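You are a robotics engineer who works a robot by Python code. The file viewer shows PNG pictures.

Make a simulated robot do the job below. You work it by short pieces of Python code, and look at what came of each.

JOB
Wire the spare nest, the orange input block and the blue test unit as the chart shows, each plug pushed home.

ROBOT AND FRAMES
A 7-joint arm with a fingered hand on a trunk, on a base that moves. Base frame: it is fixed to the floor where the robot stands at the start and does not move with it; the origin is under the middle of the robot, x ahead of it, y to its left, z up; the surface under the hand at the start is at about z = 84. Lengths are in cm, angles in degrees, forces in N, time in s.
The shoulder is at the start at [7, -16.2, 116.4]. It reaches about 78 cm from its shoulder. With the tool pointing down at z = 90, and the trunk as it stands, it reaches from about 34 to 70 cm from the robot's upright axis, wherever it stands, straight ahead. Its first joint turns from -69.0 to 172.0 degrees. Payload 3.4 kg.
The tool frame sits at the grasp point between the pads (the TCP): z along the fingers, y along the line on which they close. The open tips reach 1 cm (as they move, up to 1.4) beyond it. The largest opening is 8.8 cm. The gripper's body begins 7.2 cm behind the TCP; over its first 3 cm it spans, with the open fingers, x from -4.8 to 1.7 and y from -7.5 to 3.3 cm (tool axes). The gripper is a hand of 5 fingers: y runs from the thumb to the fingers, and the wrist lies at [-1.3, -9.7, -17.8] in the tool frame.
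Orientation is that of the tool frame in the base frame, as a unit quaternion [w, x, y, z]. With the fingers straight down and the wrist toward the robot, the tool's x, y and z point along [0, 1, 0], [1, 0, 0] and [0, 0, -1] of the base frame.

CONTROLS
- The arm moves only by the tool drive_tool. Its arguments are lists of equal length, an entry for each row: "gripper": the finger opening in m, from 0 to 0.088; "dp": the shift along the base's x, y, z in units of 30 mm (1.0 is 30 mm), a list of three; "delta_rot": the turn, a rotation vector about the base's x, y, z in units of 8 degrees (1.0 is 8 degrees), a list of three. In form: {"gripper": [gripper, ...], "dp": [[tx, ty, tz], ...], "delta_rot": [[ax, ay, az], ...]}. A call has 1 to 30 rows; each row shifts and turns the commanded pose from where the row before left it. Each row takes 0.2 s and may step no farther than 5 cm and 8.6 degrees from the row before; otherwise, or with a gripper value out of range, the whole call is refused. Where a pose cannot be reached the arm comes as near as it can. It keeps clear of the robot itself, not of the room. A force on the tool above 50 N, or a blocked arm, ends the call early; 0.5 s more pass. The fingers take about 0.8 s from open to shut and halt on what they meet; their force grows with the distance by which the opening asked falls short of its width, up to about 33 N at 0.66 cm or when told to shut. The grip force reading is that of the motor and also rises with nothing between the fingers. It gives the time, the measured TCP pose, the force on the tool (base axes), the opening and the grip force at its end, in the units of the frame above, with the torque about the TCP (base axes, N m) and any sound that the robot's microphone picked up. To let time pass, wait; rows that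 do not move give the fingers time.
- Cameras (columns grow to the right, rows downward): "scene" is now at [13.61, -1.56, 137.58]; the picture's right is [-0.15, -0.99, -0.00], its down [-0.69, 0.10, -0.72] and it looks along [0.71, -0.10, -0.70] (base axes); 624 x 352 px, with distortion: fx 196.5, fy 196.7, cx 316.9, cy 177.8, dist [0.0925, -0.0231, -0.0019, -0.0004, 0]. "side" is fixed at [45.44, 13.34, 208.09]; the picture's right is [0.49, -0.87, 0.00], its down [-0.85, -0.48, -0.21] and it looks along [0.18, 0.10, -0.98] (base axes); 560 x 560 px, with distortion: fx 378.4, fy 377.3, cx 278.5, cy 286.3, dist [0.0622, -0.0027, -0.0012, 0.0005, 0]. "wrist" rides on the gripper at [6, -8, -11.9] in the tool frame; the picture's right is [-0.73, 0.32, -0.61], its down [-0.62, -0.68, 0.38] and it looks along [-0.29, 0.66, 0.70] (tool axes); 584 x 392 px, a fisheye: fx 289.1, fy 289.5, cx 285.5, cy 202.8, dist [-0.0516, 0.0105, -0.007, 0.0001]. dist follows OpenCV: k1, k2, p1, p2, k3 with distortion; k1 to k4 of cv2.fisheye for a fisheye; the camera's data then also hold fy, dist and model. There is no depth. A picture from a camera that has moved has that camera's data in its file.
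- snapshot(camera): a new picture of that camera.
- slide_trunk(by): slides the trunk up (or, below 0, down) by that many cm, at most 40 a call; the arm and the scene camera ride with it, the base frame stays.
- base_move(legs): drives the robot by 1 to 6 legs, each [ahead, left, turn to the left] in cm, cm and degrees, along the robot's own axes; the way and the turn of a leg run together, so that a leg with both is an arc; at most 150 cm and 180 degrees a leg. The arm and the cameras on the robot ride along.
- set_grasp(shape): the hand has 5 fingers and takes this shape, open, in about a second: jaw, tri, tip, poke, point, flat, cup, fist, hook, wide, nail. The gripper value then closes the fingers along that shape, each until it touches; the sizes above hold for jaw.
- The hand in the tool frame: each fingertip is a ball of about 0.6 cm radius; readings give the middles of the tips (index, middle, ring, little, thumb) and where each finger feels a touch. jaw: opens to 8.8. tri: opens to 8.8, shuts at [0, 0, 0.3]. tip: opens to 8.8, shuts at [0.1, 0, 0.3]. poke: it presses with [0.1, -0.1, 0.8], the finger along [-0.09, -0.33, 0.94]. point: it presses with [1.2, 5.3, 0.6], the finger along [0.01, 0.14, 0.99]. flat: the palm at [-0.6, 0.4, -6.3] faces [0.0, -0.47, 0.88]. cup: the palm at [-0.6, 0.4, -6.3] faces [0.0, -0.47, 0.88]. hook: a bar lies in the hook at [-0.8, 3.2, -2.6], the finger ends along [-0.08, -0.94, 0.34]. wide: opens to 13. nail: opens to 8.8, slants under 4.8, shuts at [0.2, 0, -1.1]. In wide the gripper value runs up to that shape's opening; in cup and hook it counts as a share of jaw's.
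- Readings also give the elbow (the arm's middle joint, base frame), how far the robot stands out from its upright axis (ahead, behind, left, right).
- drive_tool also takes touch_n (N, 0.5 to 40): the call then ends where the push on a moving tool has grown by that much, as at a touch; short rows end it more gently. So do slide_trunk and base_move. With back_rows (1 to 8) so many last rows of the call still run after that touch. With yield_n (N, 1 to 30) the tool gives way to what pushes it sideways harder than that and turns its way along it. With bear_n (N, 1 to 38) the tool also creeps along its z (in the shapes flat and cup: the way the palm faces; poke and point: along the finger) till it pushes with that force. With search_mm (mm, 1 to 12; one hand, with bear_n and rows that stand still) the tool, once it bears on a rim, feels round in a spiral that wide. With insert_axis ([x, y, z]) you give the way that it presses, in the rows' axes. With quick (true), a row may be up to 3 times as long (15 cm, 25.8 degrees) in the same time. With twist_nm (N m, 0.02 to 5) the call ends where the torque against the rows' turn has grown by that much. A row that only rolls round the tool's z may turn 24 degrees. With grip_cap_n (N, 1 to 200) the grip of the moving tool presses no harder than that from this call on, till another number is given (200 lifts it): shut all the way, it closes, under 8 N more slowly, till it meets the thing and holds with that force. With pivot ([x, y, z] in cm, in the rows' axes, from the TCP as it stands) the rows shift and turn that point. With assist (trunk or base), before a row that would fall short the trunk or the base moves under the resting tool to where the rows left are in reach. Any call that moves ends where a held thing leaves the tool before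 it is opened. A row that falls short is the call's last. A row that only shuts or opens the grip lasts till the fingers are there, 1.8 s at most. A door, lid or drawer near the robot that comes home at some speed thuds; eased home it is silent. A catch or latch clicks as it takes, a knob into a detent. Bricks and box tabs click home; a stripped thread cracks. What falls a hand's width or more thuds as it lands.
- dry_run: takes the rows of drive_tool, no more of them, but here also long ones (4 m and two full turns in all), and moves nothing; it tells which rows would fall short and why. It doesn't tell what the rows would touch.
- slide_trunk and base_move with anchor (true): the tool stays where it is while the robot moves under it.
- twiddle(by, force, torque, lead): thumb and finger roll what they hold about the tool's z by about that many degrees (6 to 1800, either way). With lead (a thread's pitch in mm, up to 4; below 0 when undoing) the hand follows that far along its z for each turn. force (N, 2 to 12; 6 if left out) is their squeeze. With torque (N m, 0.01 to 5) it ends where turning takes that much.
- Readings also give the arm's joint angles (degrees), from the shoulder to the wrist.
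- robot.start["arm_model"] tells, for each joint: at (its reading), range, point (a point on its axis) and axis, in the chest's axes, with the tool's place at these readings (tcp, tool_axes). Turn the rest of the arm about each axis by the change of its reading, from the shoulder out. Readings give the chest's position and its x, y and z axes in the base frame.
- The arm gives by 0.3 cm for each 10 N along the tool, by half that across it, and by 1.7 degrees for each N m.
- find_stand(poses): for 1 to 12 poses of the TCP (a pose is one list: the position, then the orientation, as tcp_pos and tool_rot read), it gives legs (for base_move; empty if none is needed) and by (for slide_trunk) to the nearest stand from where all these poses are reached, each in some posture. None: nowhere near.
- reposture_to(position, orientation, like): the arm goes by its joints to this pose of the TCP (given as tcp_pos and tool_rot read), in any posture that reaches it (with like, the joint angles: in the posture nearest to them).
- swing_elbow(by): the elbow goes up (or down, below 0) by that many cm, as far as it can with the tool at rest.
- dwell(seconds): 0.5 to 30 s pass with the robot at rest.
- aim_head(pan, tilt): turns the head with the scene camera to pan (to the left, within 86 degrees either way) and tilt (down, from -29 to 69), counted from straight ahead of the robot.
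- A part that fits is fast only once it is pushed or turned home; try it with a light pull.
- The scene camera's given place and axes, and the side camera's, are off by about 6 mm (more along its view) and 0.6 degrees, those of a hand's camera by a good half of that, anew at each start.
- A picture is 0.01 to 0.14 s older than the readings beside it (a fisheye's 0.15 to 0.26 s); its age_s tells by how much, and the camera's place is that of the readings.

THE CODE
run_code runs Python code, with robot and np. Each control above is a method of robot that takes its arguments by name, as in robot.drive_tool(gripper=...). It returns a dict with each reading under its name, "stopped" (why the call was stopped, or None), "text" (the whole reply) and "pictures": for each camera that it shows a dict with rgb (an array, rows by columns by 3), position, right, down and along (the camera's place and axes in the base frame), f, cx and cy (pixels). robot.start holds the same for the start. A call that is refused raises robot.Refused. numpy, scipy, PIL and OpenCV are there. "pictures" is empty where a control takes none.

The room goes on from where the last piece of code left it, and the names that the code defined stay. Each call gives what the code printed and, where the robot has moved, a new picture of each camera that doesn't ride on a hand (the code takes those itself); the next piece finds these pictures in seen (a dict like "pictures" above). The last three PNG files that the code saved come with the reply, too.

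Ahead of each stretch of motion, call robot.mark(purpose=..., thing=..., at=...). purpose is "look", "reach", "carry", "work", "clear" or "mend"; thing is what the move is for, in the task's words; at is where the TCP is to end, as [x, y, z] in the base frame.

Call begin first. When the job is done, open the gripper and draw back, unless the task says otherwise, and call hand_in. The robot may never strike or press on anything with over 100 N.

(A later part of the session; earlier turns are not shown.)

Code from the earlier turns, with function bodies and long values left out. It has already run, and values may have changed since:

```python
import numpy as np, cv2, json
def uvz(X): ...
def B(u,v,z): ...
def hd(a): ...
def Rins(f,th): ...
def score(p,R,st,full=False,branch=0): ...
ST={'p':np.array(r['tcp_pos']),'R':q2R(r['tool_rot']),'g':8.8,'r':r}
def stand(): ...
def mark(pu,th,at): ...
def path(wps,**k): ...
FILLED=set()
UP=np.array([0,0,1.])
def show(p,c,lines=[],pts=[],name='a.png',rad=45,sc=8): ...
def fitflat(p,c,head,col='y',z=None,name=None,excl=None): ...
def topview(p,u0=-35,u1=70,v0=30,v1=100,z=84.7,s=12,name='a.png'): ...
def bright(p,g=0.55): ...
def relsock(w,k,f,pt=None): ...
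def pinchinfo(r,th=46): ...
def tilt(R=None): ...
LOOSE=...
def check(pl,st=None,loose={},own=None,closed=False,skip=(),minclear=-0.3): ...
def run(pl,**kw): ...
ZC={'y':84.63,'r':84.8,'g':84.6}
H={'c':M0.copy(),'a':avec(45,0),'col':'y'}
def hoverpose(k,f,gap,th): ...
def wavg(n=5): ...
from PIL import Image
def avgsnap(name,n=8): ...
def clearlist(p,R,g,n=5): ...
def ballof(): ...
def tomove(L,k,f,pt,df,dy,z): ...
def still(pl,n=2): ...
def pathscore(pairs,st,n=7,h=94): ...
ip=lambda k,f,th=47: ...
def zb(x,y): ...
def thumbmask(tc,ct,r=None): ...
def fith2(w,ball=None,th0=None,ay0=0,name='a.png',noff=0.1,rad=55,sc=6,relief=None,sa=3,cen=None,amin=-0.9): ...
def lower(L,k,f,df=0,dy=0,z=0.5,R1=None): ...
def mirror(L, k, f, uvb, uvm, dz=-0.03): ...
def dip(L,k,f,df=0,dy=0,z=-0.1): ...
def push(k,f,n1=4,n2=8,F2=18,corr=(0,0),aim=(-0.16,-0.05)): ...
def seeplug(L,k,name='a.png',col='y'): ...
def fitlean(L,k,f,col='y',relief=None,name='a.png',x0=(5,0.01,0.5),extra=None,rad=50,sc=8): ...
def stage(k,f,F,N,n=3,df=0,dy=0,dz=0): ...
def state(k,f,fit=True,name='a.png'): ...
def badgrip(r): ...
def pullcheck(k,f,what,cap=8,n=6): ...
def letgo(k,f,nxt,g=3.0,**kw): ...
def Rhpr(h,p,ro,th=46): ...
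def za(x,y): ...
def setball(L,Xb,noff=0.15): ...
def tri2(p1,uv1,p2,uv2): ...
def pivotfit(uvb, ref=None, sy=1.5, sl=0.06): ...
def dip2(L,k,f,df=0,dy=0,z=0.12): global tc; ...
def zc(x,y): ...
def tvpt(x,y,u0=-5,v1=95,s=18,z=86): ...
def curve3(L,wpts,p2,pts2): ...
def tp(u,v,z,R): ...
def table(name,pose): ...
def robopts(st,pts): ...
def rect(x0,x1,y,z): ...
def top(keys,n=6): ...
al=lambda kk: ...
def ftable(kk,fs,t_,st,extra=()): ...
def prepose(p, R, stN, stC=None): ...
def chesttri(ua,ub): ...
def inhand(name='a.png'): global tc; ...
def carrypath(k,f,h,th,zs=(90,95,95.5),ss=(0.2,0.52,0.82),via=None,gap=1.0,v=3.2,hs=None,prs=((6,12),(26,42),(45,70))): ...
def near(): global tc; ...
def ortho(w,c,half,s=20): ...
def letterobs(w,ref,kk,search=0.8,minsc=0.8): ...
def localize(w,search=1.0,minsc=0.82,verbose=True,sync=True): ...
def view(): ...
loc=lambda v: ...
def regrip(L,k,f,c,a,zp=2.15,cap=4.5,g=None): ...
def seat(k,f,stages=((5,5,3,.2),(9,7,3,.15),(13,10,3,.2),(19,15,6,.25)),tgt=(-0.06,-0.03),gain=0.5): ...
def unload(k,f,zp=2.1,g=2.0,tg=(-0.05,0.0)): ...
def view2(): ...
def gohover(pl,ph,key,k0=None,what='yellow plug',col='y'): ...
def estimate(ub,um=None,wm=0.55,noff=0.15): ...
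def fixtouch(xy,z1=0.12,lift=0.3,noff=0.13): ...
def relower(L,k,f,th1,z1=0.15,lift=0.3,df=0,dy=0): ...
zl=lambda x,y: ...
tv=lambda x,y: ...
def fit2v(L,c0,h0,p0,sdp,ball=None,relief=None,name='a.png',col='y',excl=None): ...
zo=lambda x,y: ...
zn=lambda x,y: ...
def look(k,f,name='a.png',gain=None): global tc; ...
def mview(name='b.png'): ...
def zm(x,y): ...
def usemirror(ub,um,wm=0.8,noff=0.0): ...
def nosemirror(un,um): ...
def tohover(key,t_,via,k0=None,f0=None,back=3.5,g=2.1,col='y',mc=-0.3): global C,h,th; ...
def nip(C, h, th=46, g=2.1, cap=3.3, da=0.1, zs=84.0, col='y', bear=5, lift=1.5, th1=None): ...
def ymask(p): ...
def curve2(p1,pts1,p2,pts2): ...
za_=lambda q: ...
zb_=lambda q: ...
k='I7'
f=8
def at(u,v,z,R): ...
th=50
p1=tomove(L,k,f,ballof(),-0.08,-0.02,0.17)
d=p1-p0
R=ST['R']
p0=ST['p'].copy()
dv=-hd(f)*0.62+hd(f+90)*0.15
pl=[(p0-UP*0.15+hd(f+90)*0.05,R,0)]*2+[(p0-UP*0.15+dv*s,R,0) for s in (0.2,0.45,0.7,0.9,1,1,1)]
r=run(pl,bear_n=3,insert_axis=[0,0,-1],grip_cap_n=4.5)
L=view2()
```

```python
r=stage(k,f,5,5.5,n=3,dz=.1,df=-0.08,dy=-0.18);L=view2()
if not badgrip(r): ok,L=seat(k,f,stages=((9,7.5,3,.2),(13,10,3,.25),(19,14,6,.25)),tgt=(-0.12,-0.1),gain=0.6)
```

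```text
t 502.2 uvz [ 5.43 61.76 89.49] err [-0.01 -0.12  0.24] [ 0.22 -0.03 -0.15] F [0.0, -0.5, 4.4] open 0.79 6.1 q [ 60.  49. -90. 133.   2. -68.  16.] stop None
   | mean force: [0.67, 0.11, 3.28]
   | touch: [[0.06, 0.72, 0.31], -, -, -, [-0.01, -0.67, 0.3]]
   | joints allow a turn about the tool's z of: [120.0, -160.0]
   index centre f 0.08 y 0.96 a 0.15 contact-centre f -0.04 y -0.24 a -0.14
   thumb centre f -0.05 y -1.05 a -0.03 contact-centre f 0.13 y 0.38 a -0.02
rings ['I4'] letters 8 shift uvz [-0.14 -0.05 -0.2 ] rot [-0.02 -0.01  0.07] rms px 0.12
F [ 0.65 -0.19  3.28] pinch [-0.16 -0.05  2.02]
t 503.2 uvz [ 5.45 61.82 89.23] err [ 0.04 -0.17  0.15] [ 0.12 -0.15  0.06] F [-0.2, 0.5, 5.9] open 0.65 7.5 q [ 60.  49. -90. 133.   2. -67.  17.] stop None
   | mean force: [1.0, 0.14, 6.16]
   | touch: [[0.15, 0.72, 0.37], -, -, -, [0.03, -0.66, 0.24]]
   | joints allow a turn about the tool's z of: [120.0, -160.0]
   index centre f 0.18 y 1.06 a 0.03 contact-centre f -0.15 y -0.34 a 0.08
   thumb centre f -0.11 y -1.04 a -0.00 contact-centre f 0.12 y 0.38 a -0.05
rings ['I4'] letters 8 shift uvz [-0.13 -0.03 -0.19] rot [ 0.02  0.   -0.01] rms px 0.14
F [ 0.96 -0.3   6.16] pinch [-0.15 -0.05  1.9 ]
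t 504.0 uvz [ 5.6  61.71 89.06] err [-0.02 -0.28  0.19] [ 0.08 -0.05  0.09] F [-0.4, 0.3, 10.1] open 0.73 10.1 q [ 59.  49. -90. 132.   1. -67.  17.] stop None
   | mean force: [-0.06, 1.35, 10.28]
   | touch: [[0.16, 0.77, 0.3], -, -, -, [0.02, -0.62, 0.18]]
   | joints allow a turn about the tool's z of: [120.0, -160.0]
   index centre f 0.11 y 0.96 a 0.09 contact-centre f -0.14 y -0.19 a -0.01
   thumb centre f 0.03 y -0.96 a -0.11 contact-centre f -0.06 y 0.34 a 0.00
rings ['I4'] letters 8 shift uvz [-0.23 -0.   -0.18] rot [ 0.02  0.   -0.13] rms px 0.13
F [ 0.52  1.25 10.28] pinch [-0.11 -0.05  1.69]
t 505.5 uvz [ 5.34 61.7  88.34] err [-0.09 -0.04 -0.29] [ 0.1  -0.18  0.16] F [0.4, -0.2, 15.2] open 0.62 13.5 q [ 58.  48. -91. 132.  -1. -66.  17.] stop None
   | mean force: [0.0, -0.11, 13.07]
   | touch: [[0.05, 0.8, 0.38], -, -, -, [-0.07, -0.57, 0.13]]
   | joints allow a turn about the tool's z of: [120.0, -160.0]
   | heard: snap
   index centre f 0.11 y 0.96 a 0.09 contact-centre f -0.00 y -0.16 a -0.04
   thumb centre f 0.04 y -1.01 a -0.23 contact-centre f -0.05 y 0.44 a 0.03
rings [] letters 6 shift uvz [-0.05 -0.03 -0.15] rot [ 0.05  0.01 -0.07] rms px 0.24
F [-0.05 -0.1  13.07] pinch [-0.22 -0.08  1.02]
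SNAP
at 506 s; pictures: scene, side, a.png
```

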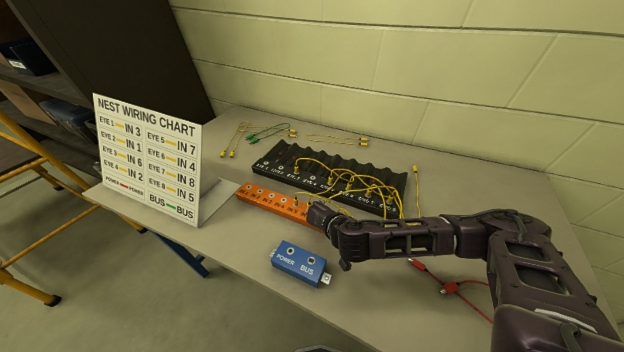

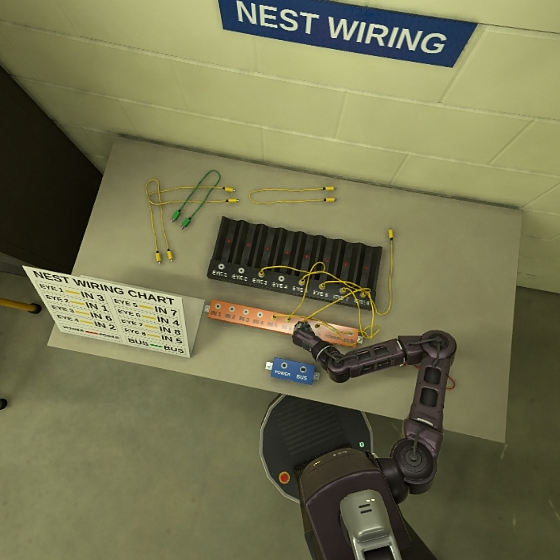

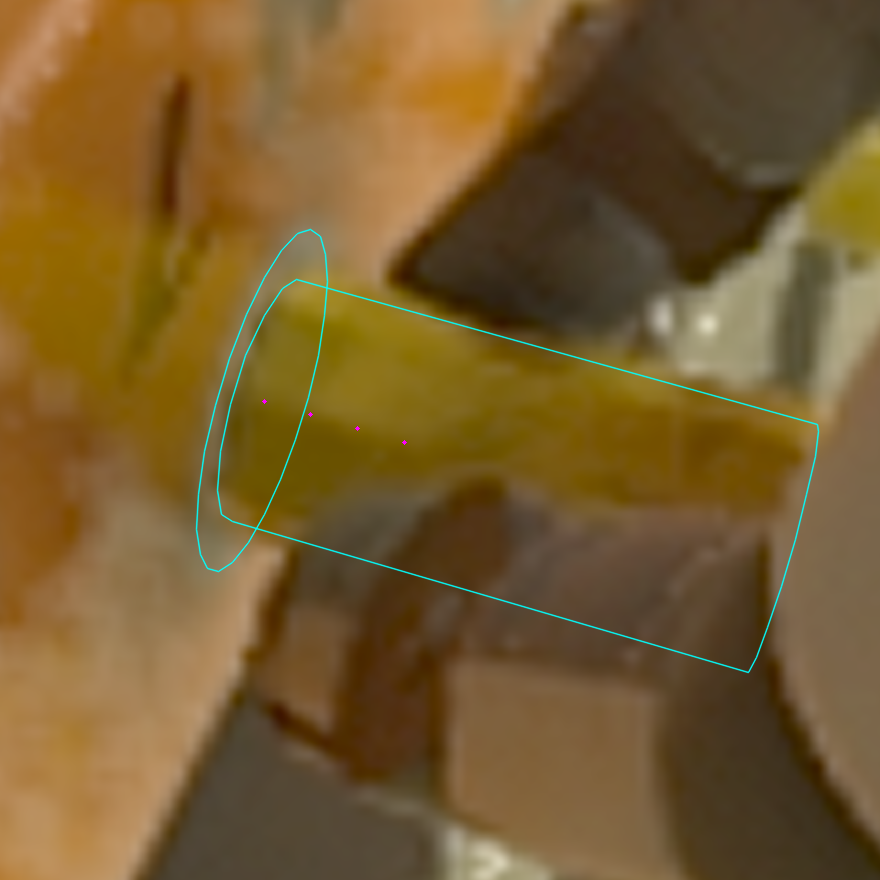

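```python
print(k,f,th,FILLED,ST['r']['t'],ST['r']['wrist_force'])
if 'I7' not in FILLED: L=pullcheck(k,f,'IN7',cap=8,n=5)
sd=avgsnap('side',8);topview(sd,-15,50,50,116,85,14,'b.png');
C_,h_,e=fitflat(sd,B(*LOOSE['D1'][:2],ZC['y']),15);print(uvz(C_),h_,e);LOOSE['D1']=(*uvz(C_)[:2],h_)
```

```text
I7 8 50 {'E3', 'E7', 'I6', 'I5', 'I8', 'E6', 'E5', 'E8'} 505.5 [0.4, -0.2, 15.2]
t 507.1 uvz [ 5.54 61.92 89.26] err [ 0.29 -0.15  0.43] [-0.67  0.54 -0.12] F [0.2, 0.5, -4.4] open 0.68 8.1 q [ 60.  49. -90. 133.   2. -67.  16.] stop None
   | mean force: [0.4, 0.05, -3.63]
   | touch: [[0.11, 0.71, 0.35], -, -, -, [0.57, -0.59, 0.35]]
   | joints allow a turn about the tool's z of: [120.0, -160.0]
   index centre f -0.06 y 0.97 a 0.05 contact-centre f 0.10 y -0.26 a 0.02
   thumb centre f -0.50 y -0.89 a 0.49 contact-centre f 0.25 y 0.30 a -0.06
pull F [0.2, 0.5, -4.4] pinch [-0.33 -0.12  1.62]
[28.97 98.6  84.63] 14.116068238904502 0.32045606870927945
at 507 s; pictures: scene, side, b.png
```

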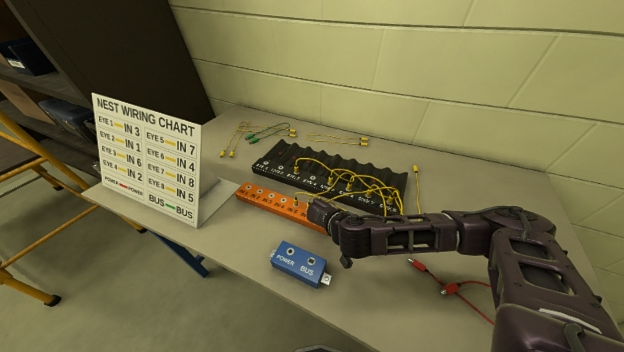

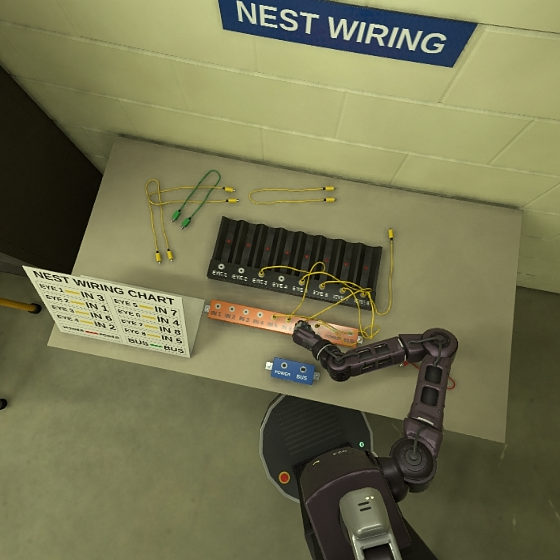

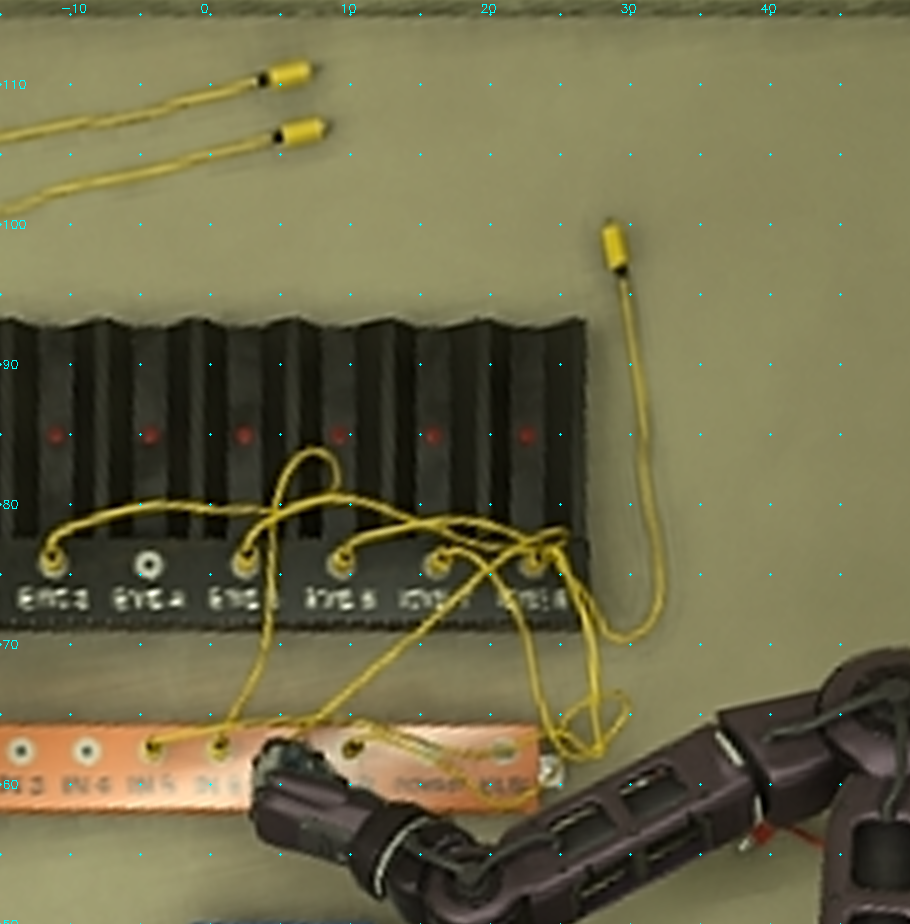

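```python
sc_=avgsnap('scene',6)
show(bright(sc_,0.8),B(15,72,92),name='a.png',rad=60,sc=8)
pl,ph=tohover('D1',45,[(4,60.5,98,Rhpr(105,65,80)),(12,74,103,Rhpr(100,32,50)),(24,89,98,Rhpr(55,8,8))],'I7',f)
```

```text
[14, 14, 11, 8, 8, 7, 7, 7, 8, 9, 11, 13, 15, 17, 19, 21, 22, 24, 23, 22, 21, 20, 20, 21, 21, 20, 19, 15, 12, 10, 9, 8, 9, 9, 9]
n 35 min score 6.7 clear (0.3, 'tip/12') at row 0
at 507 s; pictures: scene, side, a.png
```

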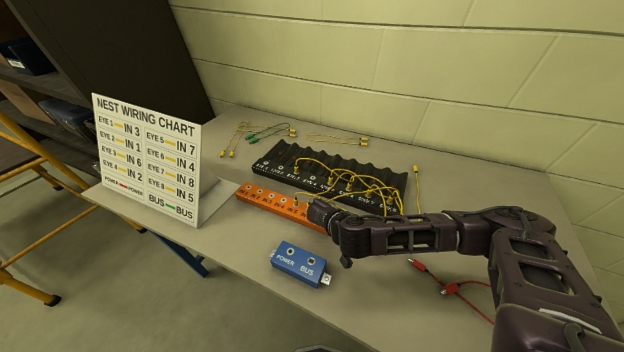

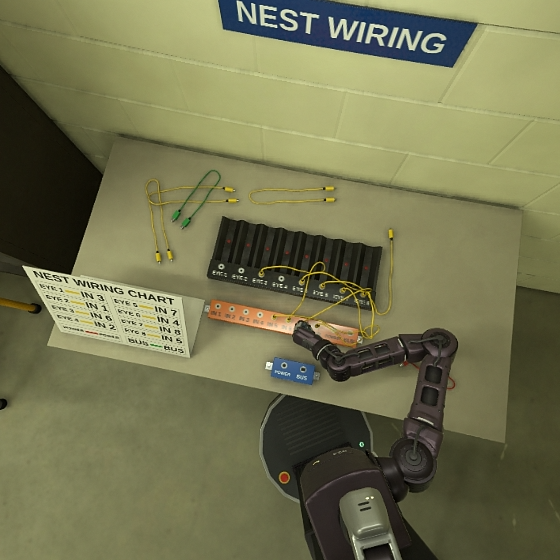

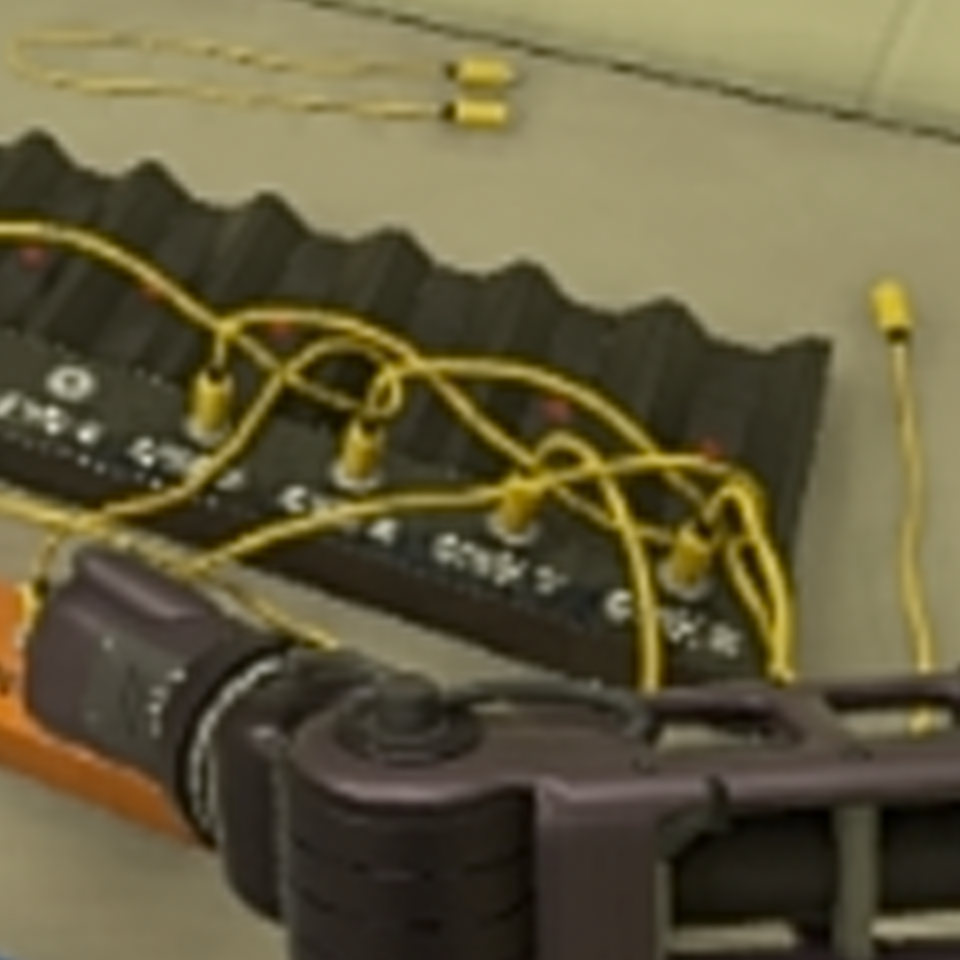

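```python
L,C,h=gohover(pl,ph,'D1','I7','loose yellow plug of the EYE6 lead');print(uvz(ST['r']['elbow']))
```

```text
t 508.6 uvz [ 5.46 59.59 93.08] err [-0.09 -0.22  0.27] [0.12 0.11 0.04] F [-0.8, 0.2, 0.3] open 2.02 0.1 q [ 60.  50. -86. 140.   3. -71.  20.] stop None
   | joints allow a turn about the tool's z of: [110.0, -190.0]
t 515.4 uvz [29.28 95.83 87.73] err [ 0.02 -0.12  0.49] [-0.06  0.1  -0.28] F [0.4, -0.5, 0.1] open 2.02 0.1 q [ 50.  42. -47.  63.   4. -78. 142.] stop None
   | mean force: [0.11, 0.02, -0.02]
   | joints allow a turn about the tool's z of: [70.0, -110.0]
no rings
[29.08 98.37 84.63] 13.920915085895848 0.2756465171248963
[ 39.11  59.86 101.63]
at 515 s; pictures: scene, side, a.png
```

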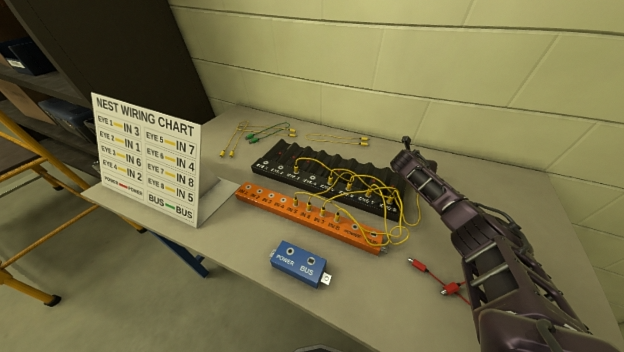

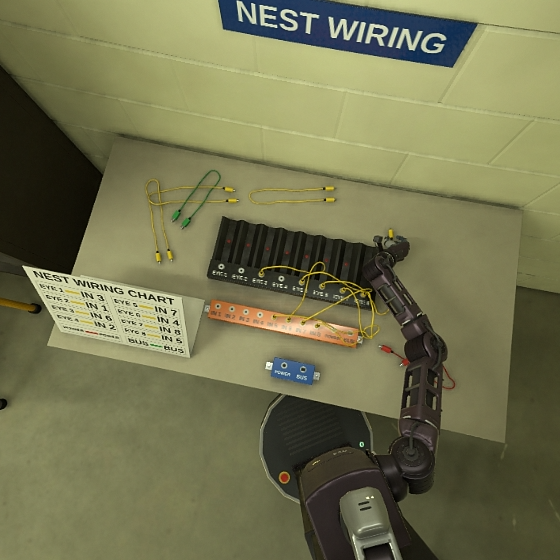

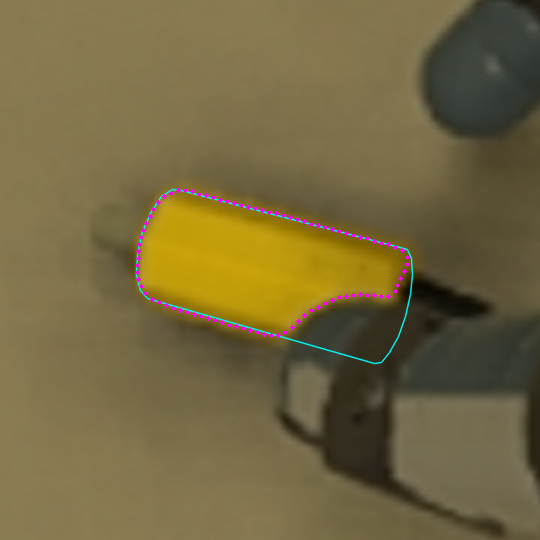

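```python
import inspect
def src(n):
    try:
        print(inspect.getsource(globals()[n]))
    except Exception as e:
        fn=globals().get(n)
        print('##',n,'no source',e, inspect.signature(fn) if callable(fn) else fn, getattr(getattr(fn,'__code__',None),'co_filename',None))
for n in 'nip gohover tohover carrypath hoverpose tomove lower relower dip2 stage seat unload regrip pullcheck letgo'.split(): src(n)
```

```text
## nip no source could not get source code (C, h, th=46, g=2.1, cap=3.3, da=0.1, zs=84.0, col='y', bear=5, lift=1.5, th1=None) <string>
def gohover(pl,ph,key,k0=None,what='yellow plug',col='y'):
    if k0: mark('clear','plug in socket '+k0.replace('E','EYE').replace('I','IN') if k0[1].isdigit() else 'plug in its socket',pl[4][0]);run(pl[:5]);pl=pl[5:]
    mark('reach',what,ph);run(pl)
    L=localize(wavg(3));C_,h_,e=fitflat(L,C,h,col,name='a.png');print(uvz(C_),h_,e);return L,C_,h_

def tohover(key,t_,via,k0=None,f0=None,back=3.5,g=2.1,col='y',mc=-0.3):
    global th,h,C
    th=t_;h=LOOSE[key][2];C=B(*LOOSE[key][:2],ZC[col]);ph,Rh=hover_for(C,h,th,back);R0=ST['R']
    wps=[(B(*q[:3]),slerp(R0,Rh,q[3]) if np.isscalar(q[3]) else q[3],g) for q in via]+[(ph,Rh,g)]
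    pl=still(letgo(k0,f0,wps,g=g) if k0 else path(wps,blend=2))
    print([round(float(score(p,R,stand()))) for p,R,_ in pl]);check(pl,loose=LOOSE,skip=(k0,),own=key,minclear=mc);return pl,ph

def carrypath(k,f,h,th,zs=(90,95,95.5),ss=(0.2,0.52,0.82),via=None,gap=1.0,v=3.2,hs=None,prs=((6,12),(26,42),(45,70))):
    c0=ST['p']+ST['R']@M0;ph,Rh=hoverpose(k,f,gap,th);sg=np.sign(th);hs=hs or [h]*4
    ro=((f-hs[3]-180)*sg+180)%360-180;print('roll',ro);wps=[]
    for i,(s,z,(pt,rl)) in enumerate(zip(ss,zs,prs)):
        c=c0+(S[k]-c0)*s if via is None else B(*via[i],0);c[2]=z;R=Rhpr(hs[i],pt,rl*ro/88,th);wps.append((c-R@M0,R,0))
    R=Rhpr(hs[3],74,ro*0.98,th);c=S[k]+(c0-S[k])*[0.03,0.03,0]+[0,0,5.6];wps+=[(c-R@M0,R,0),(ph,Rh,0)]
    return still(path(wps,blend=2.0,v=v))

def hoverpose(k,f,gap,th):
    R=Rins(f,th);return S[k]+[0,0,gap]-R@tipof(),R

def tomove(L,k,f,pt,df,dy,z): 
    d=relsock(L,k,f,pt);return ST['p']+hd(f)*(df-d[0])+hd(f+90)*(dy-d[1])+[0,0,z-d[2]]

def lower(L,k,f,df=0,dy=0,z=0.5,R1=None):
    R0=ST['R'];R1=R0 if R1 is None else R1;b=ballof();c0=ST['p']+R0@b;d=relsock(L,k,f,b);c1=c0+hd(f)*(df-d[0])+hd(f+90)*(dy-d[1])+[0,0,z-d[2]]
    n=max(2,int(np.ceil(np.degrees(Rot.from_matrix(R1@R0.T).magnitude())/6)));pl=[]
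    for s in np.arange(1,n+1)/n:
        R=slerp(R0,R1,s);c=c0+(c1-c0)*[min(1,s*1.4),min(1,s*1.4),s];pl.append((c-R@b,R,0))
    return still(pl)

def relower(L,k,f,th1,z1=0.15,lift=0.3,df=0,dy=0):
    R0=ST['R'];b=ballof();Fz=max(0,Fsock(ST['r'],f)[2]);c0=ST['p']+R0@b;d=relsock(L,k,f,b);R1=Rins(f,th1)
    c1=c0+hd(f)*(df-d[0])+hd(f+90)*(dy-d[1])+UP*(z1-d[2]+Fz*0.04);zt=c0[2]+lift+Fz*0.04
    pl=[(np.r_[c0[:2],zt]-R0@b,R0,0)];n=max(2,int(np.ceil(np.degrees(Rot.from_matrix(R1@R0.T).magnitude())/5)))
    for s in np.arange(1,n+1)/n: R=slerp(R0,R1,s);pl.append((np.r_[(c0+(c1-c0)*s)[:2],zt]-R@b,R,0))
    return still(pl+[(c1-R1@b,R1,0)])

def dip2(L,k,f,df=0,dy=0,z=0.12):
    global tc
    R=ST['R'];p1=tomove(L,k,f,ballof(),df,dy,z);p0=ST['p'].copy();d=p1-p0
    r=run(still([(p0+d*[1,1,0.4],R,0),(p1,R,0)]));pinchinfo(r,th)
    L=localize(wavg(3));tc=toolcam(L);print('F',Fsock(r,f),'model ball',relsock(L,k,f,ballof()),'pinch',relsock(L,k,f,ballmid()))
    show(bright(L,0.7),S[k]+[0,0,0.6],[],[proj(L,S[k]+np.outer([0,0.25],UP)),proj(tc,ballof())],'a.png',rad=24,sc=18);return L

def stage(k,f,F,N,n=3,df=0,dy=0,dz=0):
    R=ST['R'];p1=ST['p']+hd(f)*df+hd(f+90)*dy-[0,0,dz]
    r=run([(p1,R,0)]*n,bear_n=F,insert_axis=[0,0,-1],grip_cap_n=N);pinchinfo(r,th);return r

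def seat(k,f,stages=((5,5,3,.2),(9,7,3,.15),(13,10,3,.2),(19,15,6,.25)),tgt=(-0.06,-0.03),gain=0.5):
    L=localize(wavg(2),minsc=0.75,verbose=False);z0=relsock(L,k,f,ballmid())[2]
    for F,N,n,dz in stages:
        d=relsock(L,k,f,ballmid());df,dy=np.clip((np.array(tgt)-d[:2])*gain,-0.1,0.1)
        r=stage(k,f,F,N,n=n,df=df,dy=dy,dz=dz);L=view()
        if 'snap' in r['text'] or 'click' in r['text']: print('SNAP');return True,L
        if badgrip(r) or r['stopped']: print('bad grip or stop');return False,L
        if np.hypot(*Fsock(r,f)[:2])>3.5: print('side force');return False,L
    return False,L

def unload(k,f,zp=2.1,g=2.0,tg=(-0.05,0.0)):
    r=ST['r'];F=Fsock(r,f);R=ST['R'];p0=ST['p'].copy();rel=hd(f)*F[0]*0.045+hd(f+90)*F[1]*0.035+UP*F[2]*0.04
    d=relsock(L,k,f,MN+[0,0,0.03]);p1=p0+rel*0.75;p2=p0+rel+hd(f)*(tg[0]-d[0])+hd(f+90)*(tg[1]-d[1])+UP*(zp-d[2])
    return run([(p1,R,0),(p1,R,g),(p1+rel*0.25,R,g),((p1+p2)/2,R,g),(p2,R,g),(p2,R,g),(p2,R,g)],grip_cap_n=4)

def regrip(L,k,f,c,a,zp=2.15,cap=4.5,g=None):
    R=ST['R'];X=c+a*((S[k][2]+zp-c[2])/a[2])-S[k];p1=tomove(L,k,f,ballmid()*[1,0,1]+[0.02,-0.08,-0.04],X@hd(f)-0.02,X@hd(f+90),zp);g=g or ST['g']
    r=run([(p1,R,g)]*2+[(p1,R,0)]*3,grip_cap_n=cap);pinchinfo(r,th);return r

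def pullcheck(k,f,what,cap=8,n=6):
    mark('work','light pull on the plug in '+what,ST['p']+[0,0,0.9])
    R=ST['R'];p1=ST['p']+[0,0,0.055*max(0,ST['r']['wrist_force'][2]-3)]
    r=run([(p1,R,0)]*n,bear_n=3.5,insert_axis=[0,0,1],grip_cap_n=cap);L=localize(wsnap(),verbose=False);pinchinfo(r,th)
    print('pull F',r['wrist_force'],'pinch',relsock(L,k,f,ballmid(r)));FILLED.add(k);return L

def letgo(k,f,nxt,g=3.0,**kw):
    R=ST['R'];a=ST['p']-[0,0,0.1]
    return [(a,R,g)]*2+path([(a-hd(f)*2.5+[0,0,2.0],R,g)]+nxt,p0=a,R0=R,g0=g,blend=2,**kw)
at 515 s; pictures: none, as the robot has not moved
```

```python
P=avgsnap('side',6);topview(P,u0=-55,u1=60,v0=40,v1=116,z=86,s=9,name='b.png')
L=localize(wavg(3));C_,h_,e=fitflat(L,C,h,'y',name='a.png');print(uvz(C_),h_,e,uvz(C),h,th)
Image.fromarray(avgsnap('scene',3)['rgb']).resize((1248,704),Image.BICUBIC).save('c.png')
```

```text
no rings
[29.08 98.37 84.63] 14.002836538376151 0.2694945629258062 [29.08 98.37 84.63] 13.920915085895848 45
at 515 s; pictures: b.png, a.png, c.png
```

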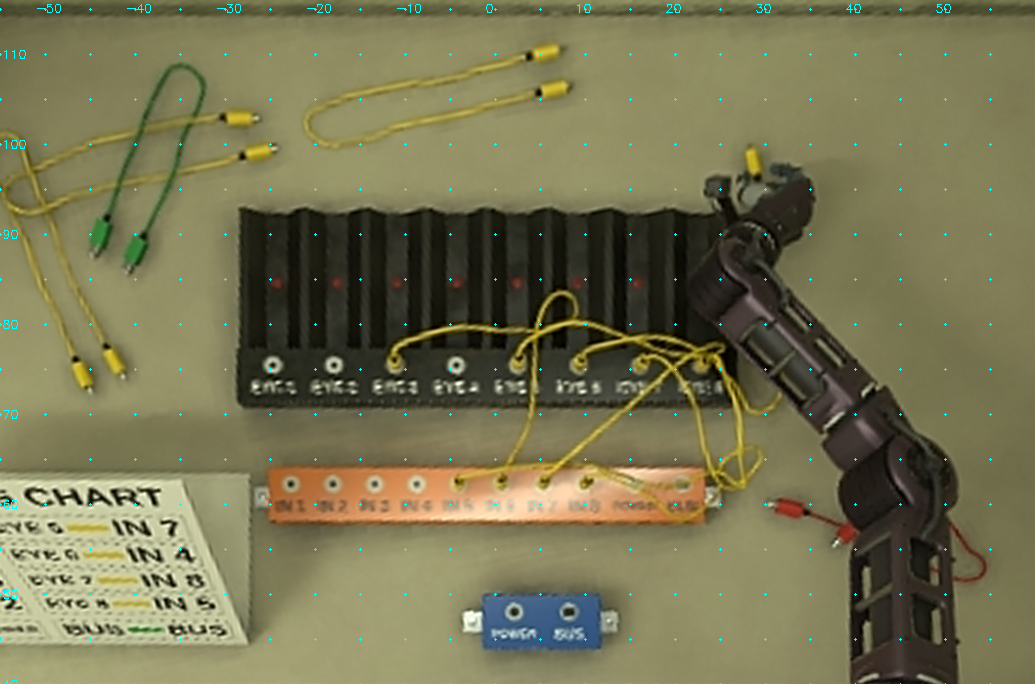

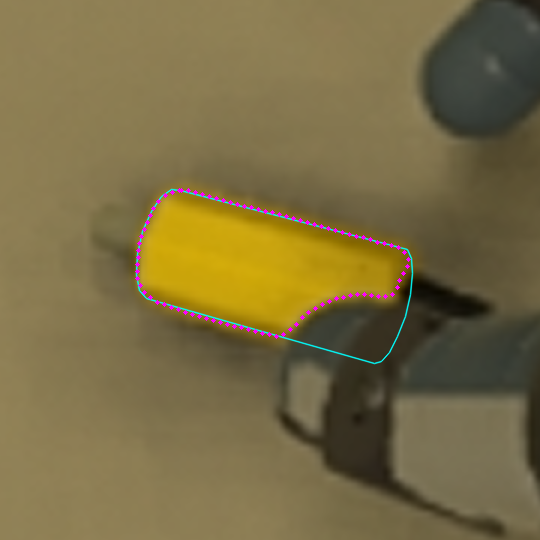

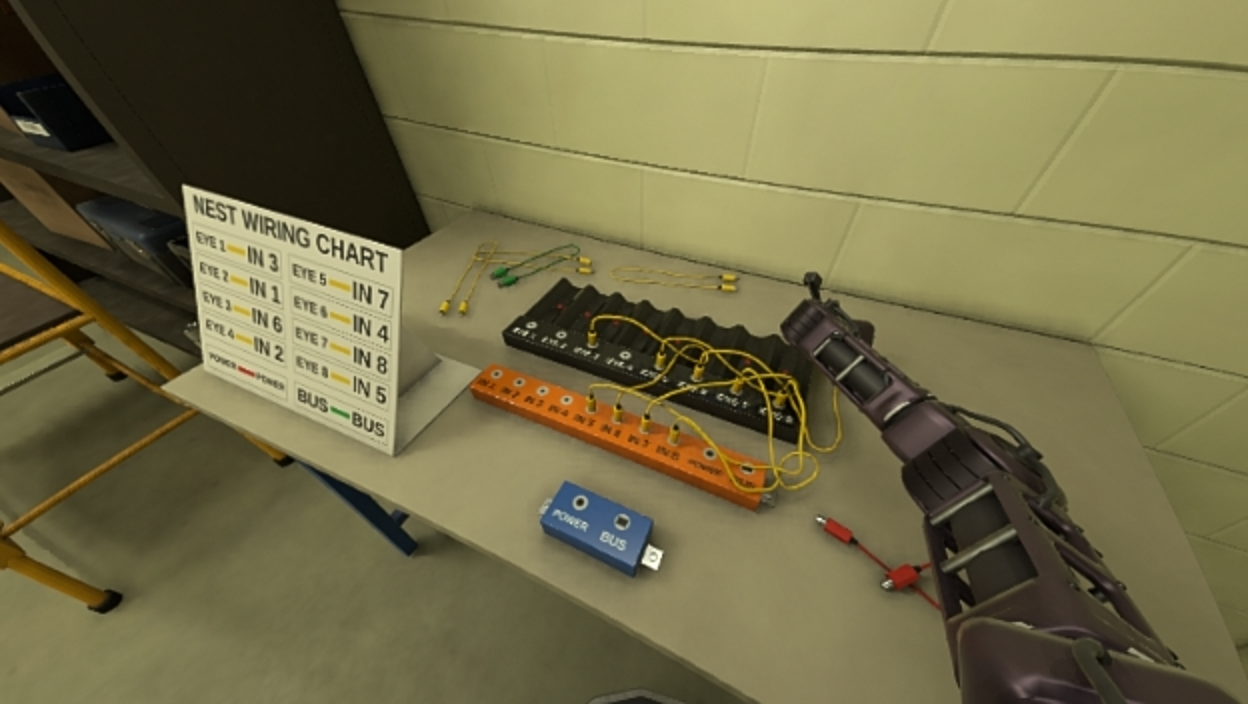

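```python
mark('reach','yellow plug of the EYE 6 lead',C)
r,L=nip(C,h,th=45,da=0.2)
L=inhand()
```

```text
t 516.6 uvz [29.43 98.06 85.48] err [ 0.15 -0.13  0.37] [-0.06  0.1  -0.08] F [0.6, 0.1, 0.1] open 2.02 0.0 q [ 53.  38. -47.  49.   2. -69. 142.] stop None
   | joints allow a turn about the tool's z of: [30.0, -100.0]
no rings
refit [-0.02 -0.12  0.  ]
off: along -0.14 side 0.16 height 1.28 head 0.0 fit 0.14
t 518.6 uvz [29.41 97.89 84.91] err [ 0.14 -0.21  0.3 ] [ 0.15 -0.11 -0.14] F [1.5, -1.0, 4.1] open 0.76 4.0 q [ 52.  37. -47.  48.   1. -68. 142.] stop None
   | mean force: [0.44, -0.91, 5.17]
   | touch: [[-0.06, 0.8, 0.67], -, -, -, [-0.07, -0.99, 0.41]]
   | joints allow a turn about the tool's z of: [30.0, -100.0]
   index centre f 0.04 y 0.93 a 0.08 contact-centre f 0.35 y -0.13 a 0.11
   thumb centre f -0.06 y -1.35 a -0.08 contact-centre f 0.27 y 0.36 a 0.07
expected c [ 0.14 -0.18  0.51]
t 519.7 uvz [29.37 98.06 86.25] err [ 0.07 -0.01 -0.14] [-0.13  0.16  0.02] F [0.0, -0.4, -0.8] open 0.77 3.0 q [ 53.  38. -47.  51.   2. -70. 141.] stop None
   | mean force: [-0.07, 0.14, -0.02]
   | touch: [[0.05, 0.53, 0.38], -, -, -, [0.01, -0.99, 0.29]]
   | joints allow a turn about the tool's z of: [40.0, -100.0]
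   index centre f 0.04 y 0.93 a 0.08 contact-centre f 0.06 y -0.40 a -0.02
   thumb centre f 0.02 y -1.36 a -0.09 contact-centre f 0.04 y 0.37 a 0.06
no rings
at 520 s; pictures: scene, side, a.png
```

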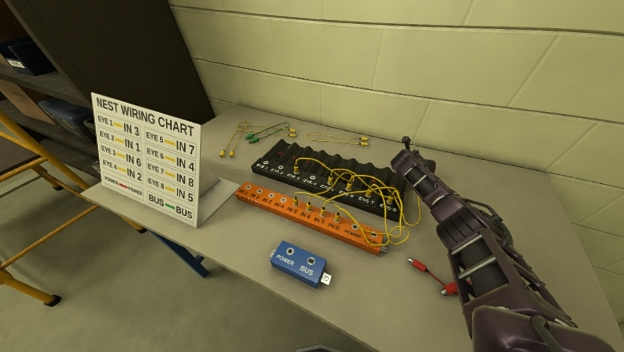

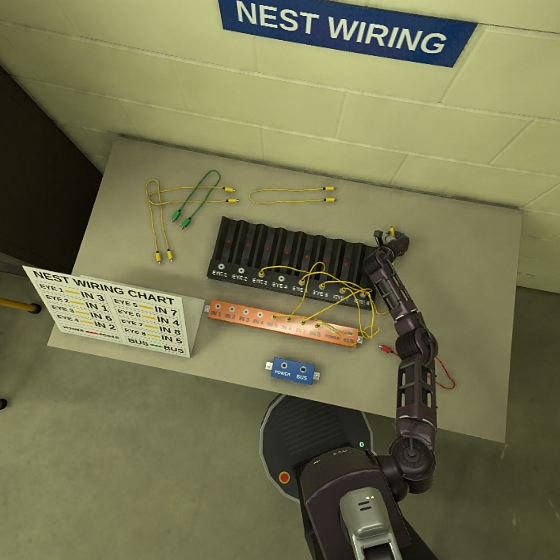

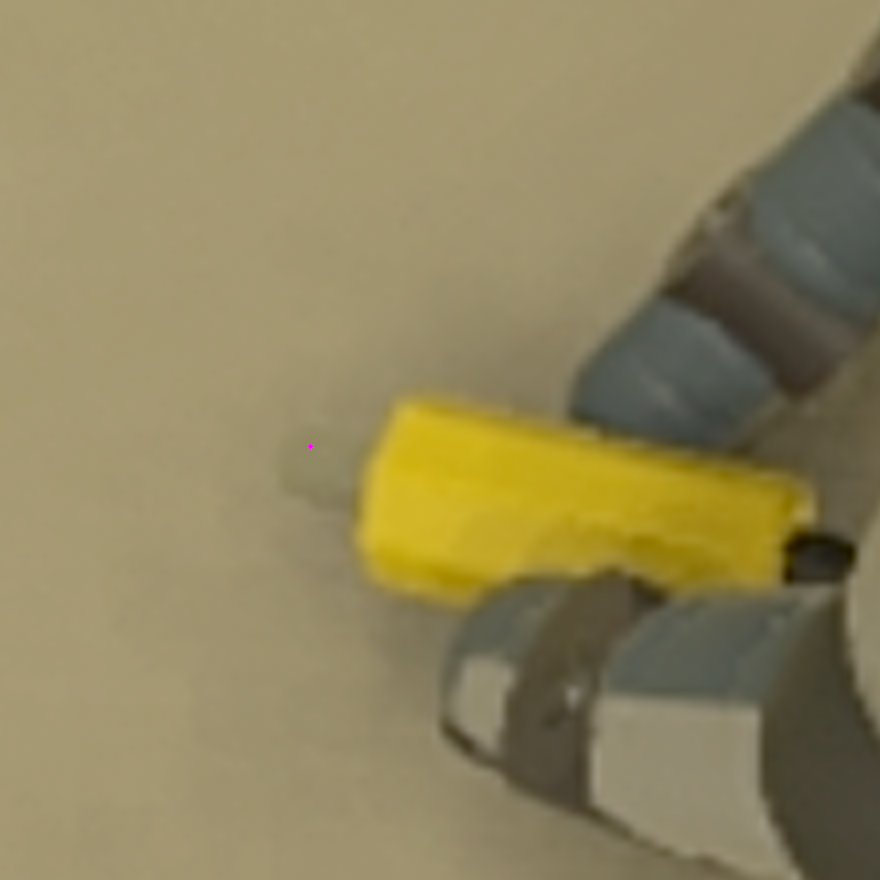

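```python
fith2(L,zb(317,463),46,0,sa=1.5,name='a.png');Href=(H['c'].copy(),H['a'].copy());LOOSE.pop('D1')
k='I4';f=8
ftable(k,[-5,5,15,25],46,stand())
def haul(ws,v=3.0,**kw): return path([at(u,v_,z,Rhpr(h_,p_,r_,th)) for u,v_,z,h_,p_,r_ in ws],blend=2.0,v=v,**kw)
W1=[(28,96.5,91,20,6,12),(22,92,97.5,42,22,38),(11,85,100.5,68,40,62),(1,75,100.5,92,54,80)]
W2=[(-5,65,99,100,64,85),(-7.8,61,94,100,76,87)]
ph,Rh=hoverpose(k,f,1.0,46)
pl=still(path([at(u,v_,z,Rhpr(h_,p_,r_,th)) for u,v_,z,h_,p_,r_ in W1+W2]+[(ph,Rh,0)],blend=2,v=3.0))
print([round(float(score(p,R,stand()))) for p,R,_ in pl]);check(pl,closed=True)
```

```text
in hand c [ 0.03 -0.29  0.52] theta 45.3 ay 0.2 W 1.33 cost 2.9 along 0.14
I4 -5 score 12 (1.8, 'tip/11') (1.3, 11) [-1.15 47.72 92.59]
I4 5 score 19 (1.4, 'tip/11') (0.9, 11) [ 1.24 49.24 92.59]
I4 15 score 23 (1.1, 'tip/11') (0.6, 11) [ 3.33 51.16 92.59]
I4 25 score 23 (0.9, 'tip/11') (-0.2, 11) [ 5.06 53.41 92.59]
[13, 11, 9, 8, 6, 5, 4, 3, 2, 3, 5, 7, 8, 11, 12, 15, 18, 21, 24, 24, 24, 24, 24, 24, 24, 24, 22, 19, 19, 20, 21, 21, 21]
n 33 min score 2.3 clear (2.0, 'tip/11') at row 30
at 520 s; pictures: scene, side, a.png
```

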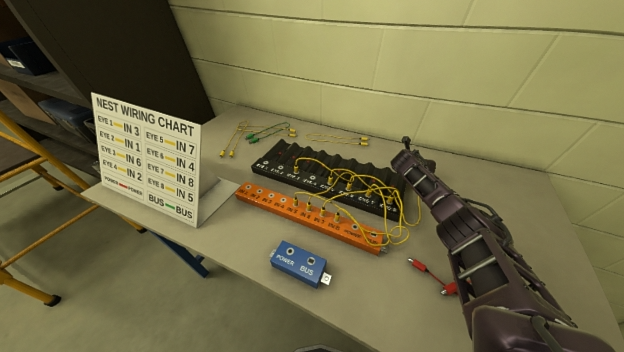

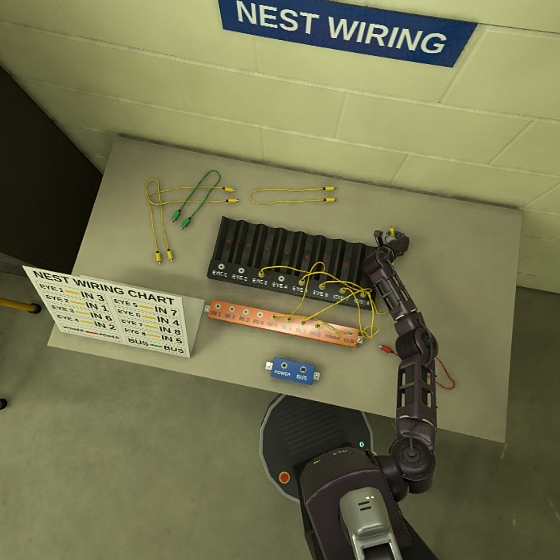

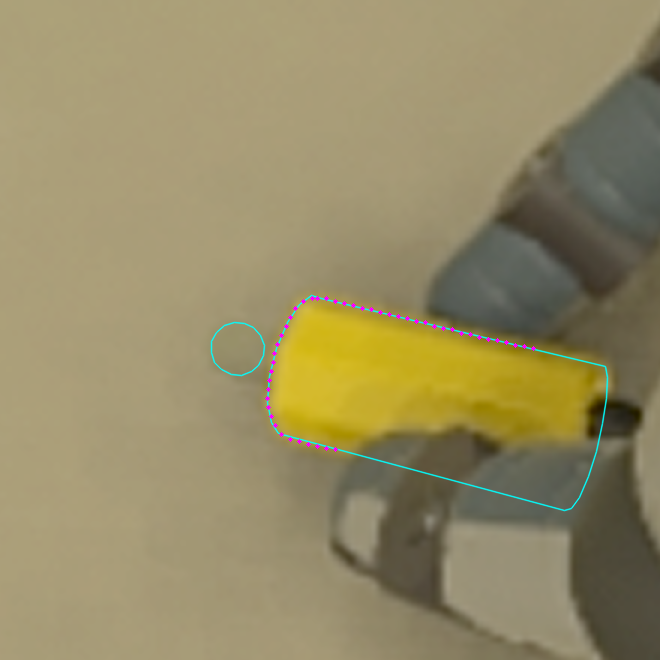

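```python
W1=[(27.5,96,91,26,6,12),(21,91,97.5,52,20,36),(11,84,100.5,76,38,60),(1,75,100.5,94,52,78)]
pl=still(haul(W1),1)
print([round(float(score(p,R,stand()))) for p,R,_ in pl]);check(pl,closed=True)
mark('carry','yellow plug of the EYE 6 lead to IN 4',ph)
r=run(pl,grip_cap_n=3.6);pinchinfo(r,th)
L=inhand();P=avgsnap('side',4);topview(P,u0=-25,u1=45,v0=50,v1=105,z=90,s=13,name='b.png')
```

```text
[13, 12, 12, 11, 10, 8, 8, 7, 8, 8, 10, 12, 14, 16, 19, 21, 24, 24, 24, 24, 24, 24, 24]
n 23 min score 7.5 clear (2.9, 'tmcp/3') at row 0
t 524.6 uvz [  1.18  74.91 100.64] err [ 0.05 -0.03 -0.07] [-0.   -0.12 -0.07] F [-0.3, 0.1, -0.5] open 0.79 3.2 q [ 68.  52. -80. 115.  -4. -44.  55.] stop None
   | touch: [[0.04, 0.47, 0.39], -, -, -, [0.1, -0.85, 0.28]]
   | joints allow a turn about the tool's z of: [90.0, -60.0]
   index centre f 0.04 y 0.93 a 0.08 contact-centre f 0.08 y -0.46 a -0.02
   thumb centre f 0.01 y -1.25 a -0.02 contact-centre f -0.01 y 0.40 a 0.04
at 528 s; pictures: scene, side, a.png, b.png
```

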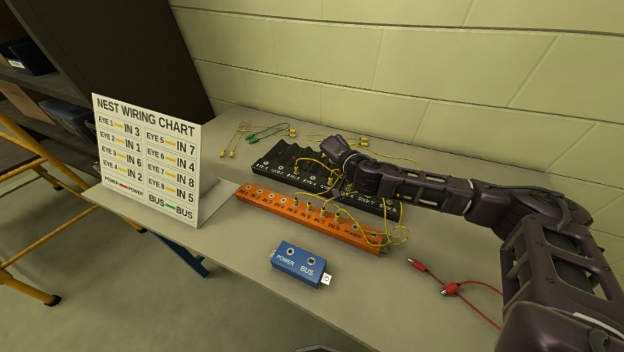

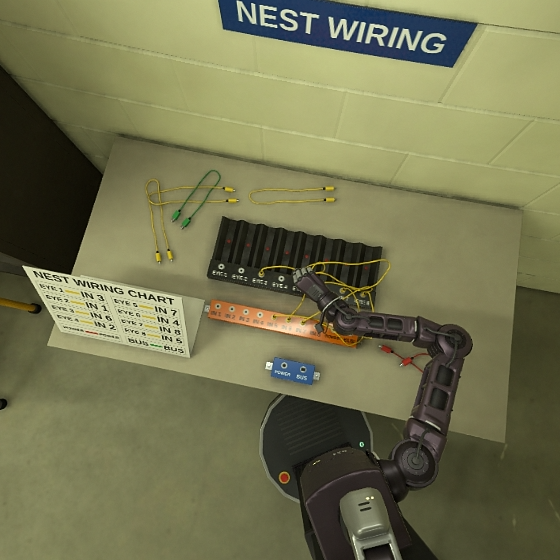

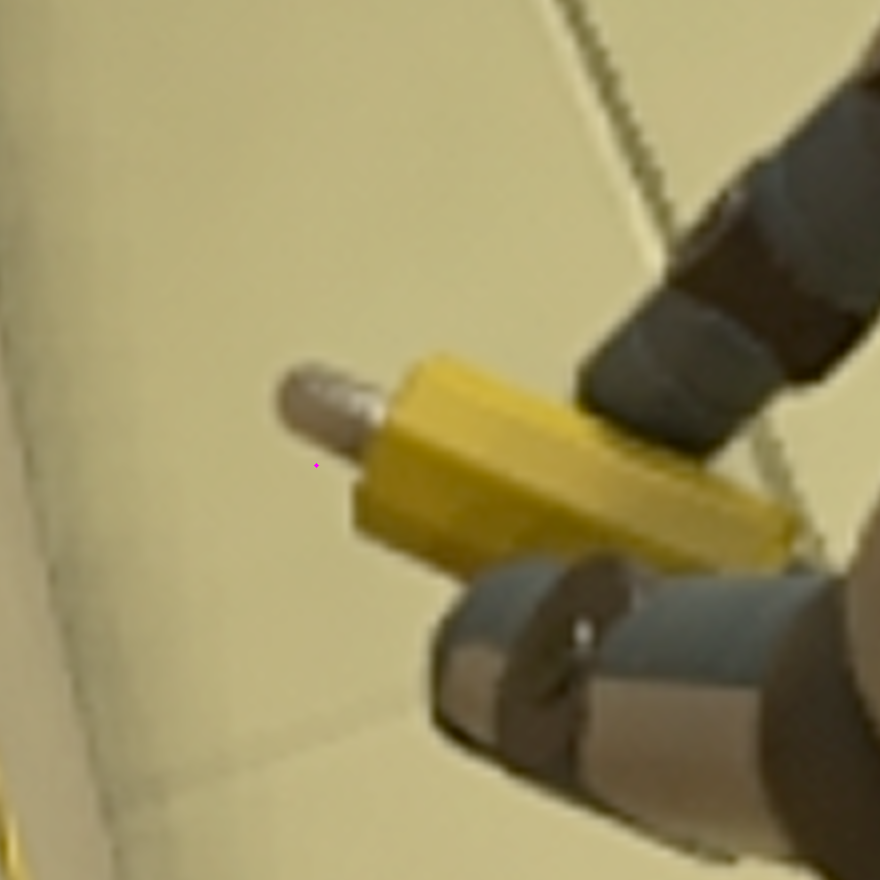

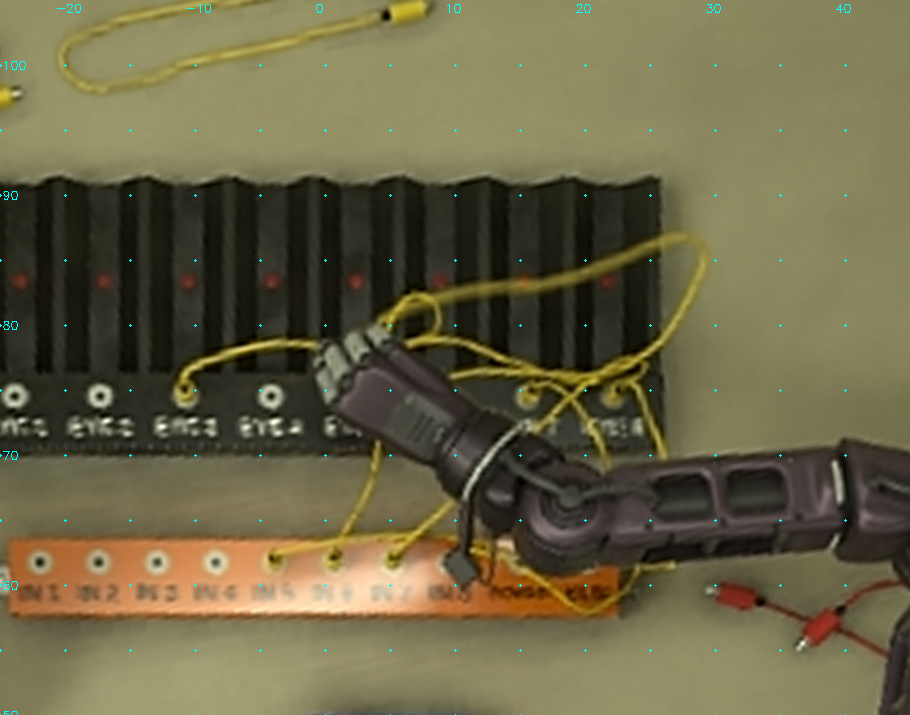

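```python
pivotfit(zb(312,399));x=fith2(L,zb(312,399),None,np.degrees(np.arcsin(H['a'][1])),sa=2,name='a.png')
print(tilt(), uvz(ST['R']@H['a']))
w=wavg(2);Image.fromarray(bright(w,0.8)['rgb']).resize((1168,784),Image.BICUBIC).save('b.png')
```

```text
pivot [21.41  0.06  0.02 -0.    0.  ] theta 66.7 ay 0.7 cost 0.4
in hand c [ 0.11 -0.22  0.51] theta 59.8 ay 2.8 W 1.36 cost 6.9 along 0.13
45.429217412093045 [-0.65 -0.28 -0.7 ]
at 533 s; pictures: a.png, b.png
```

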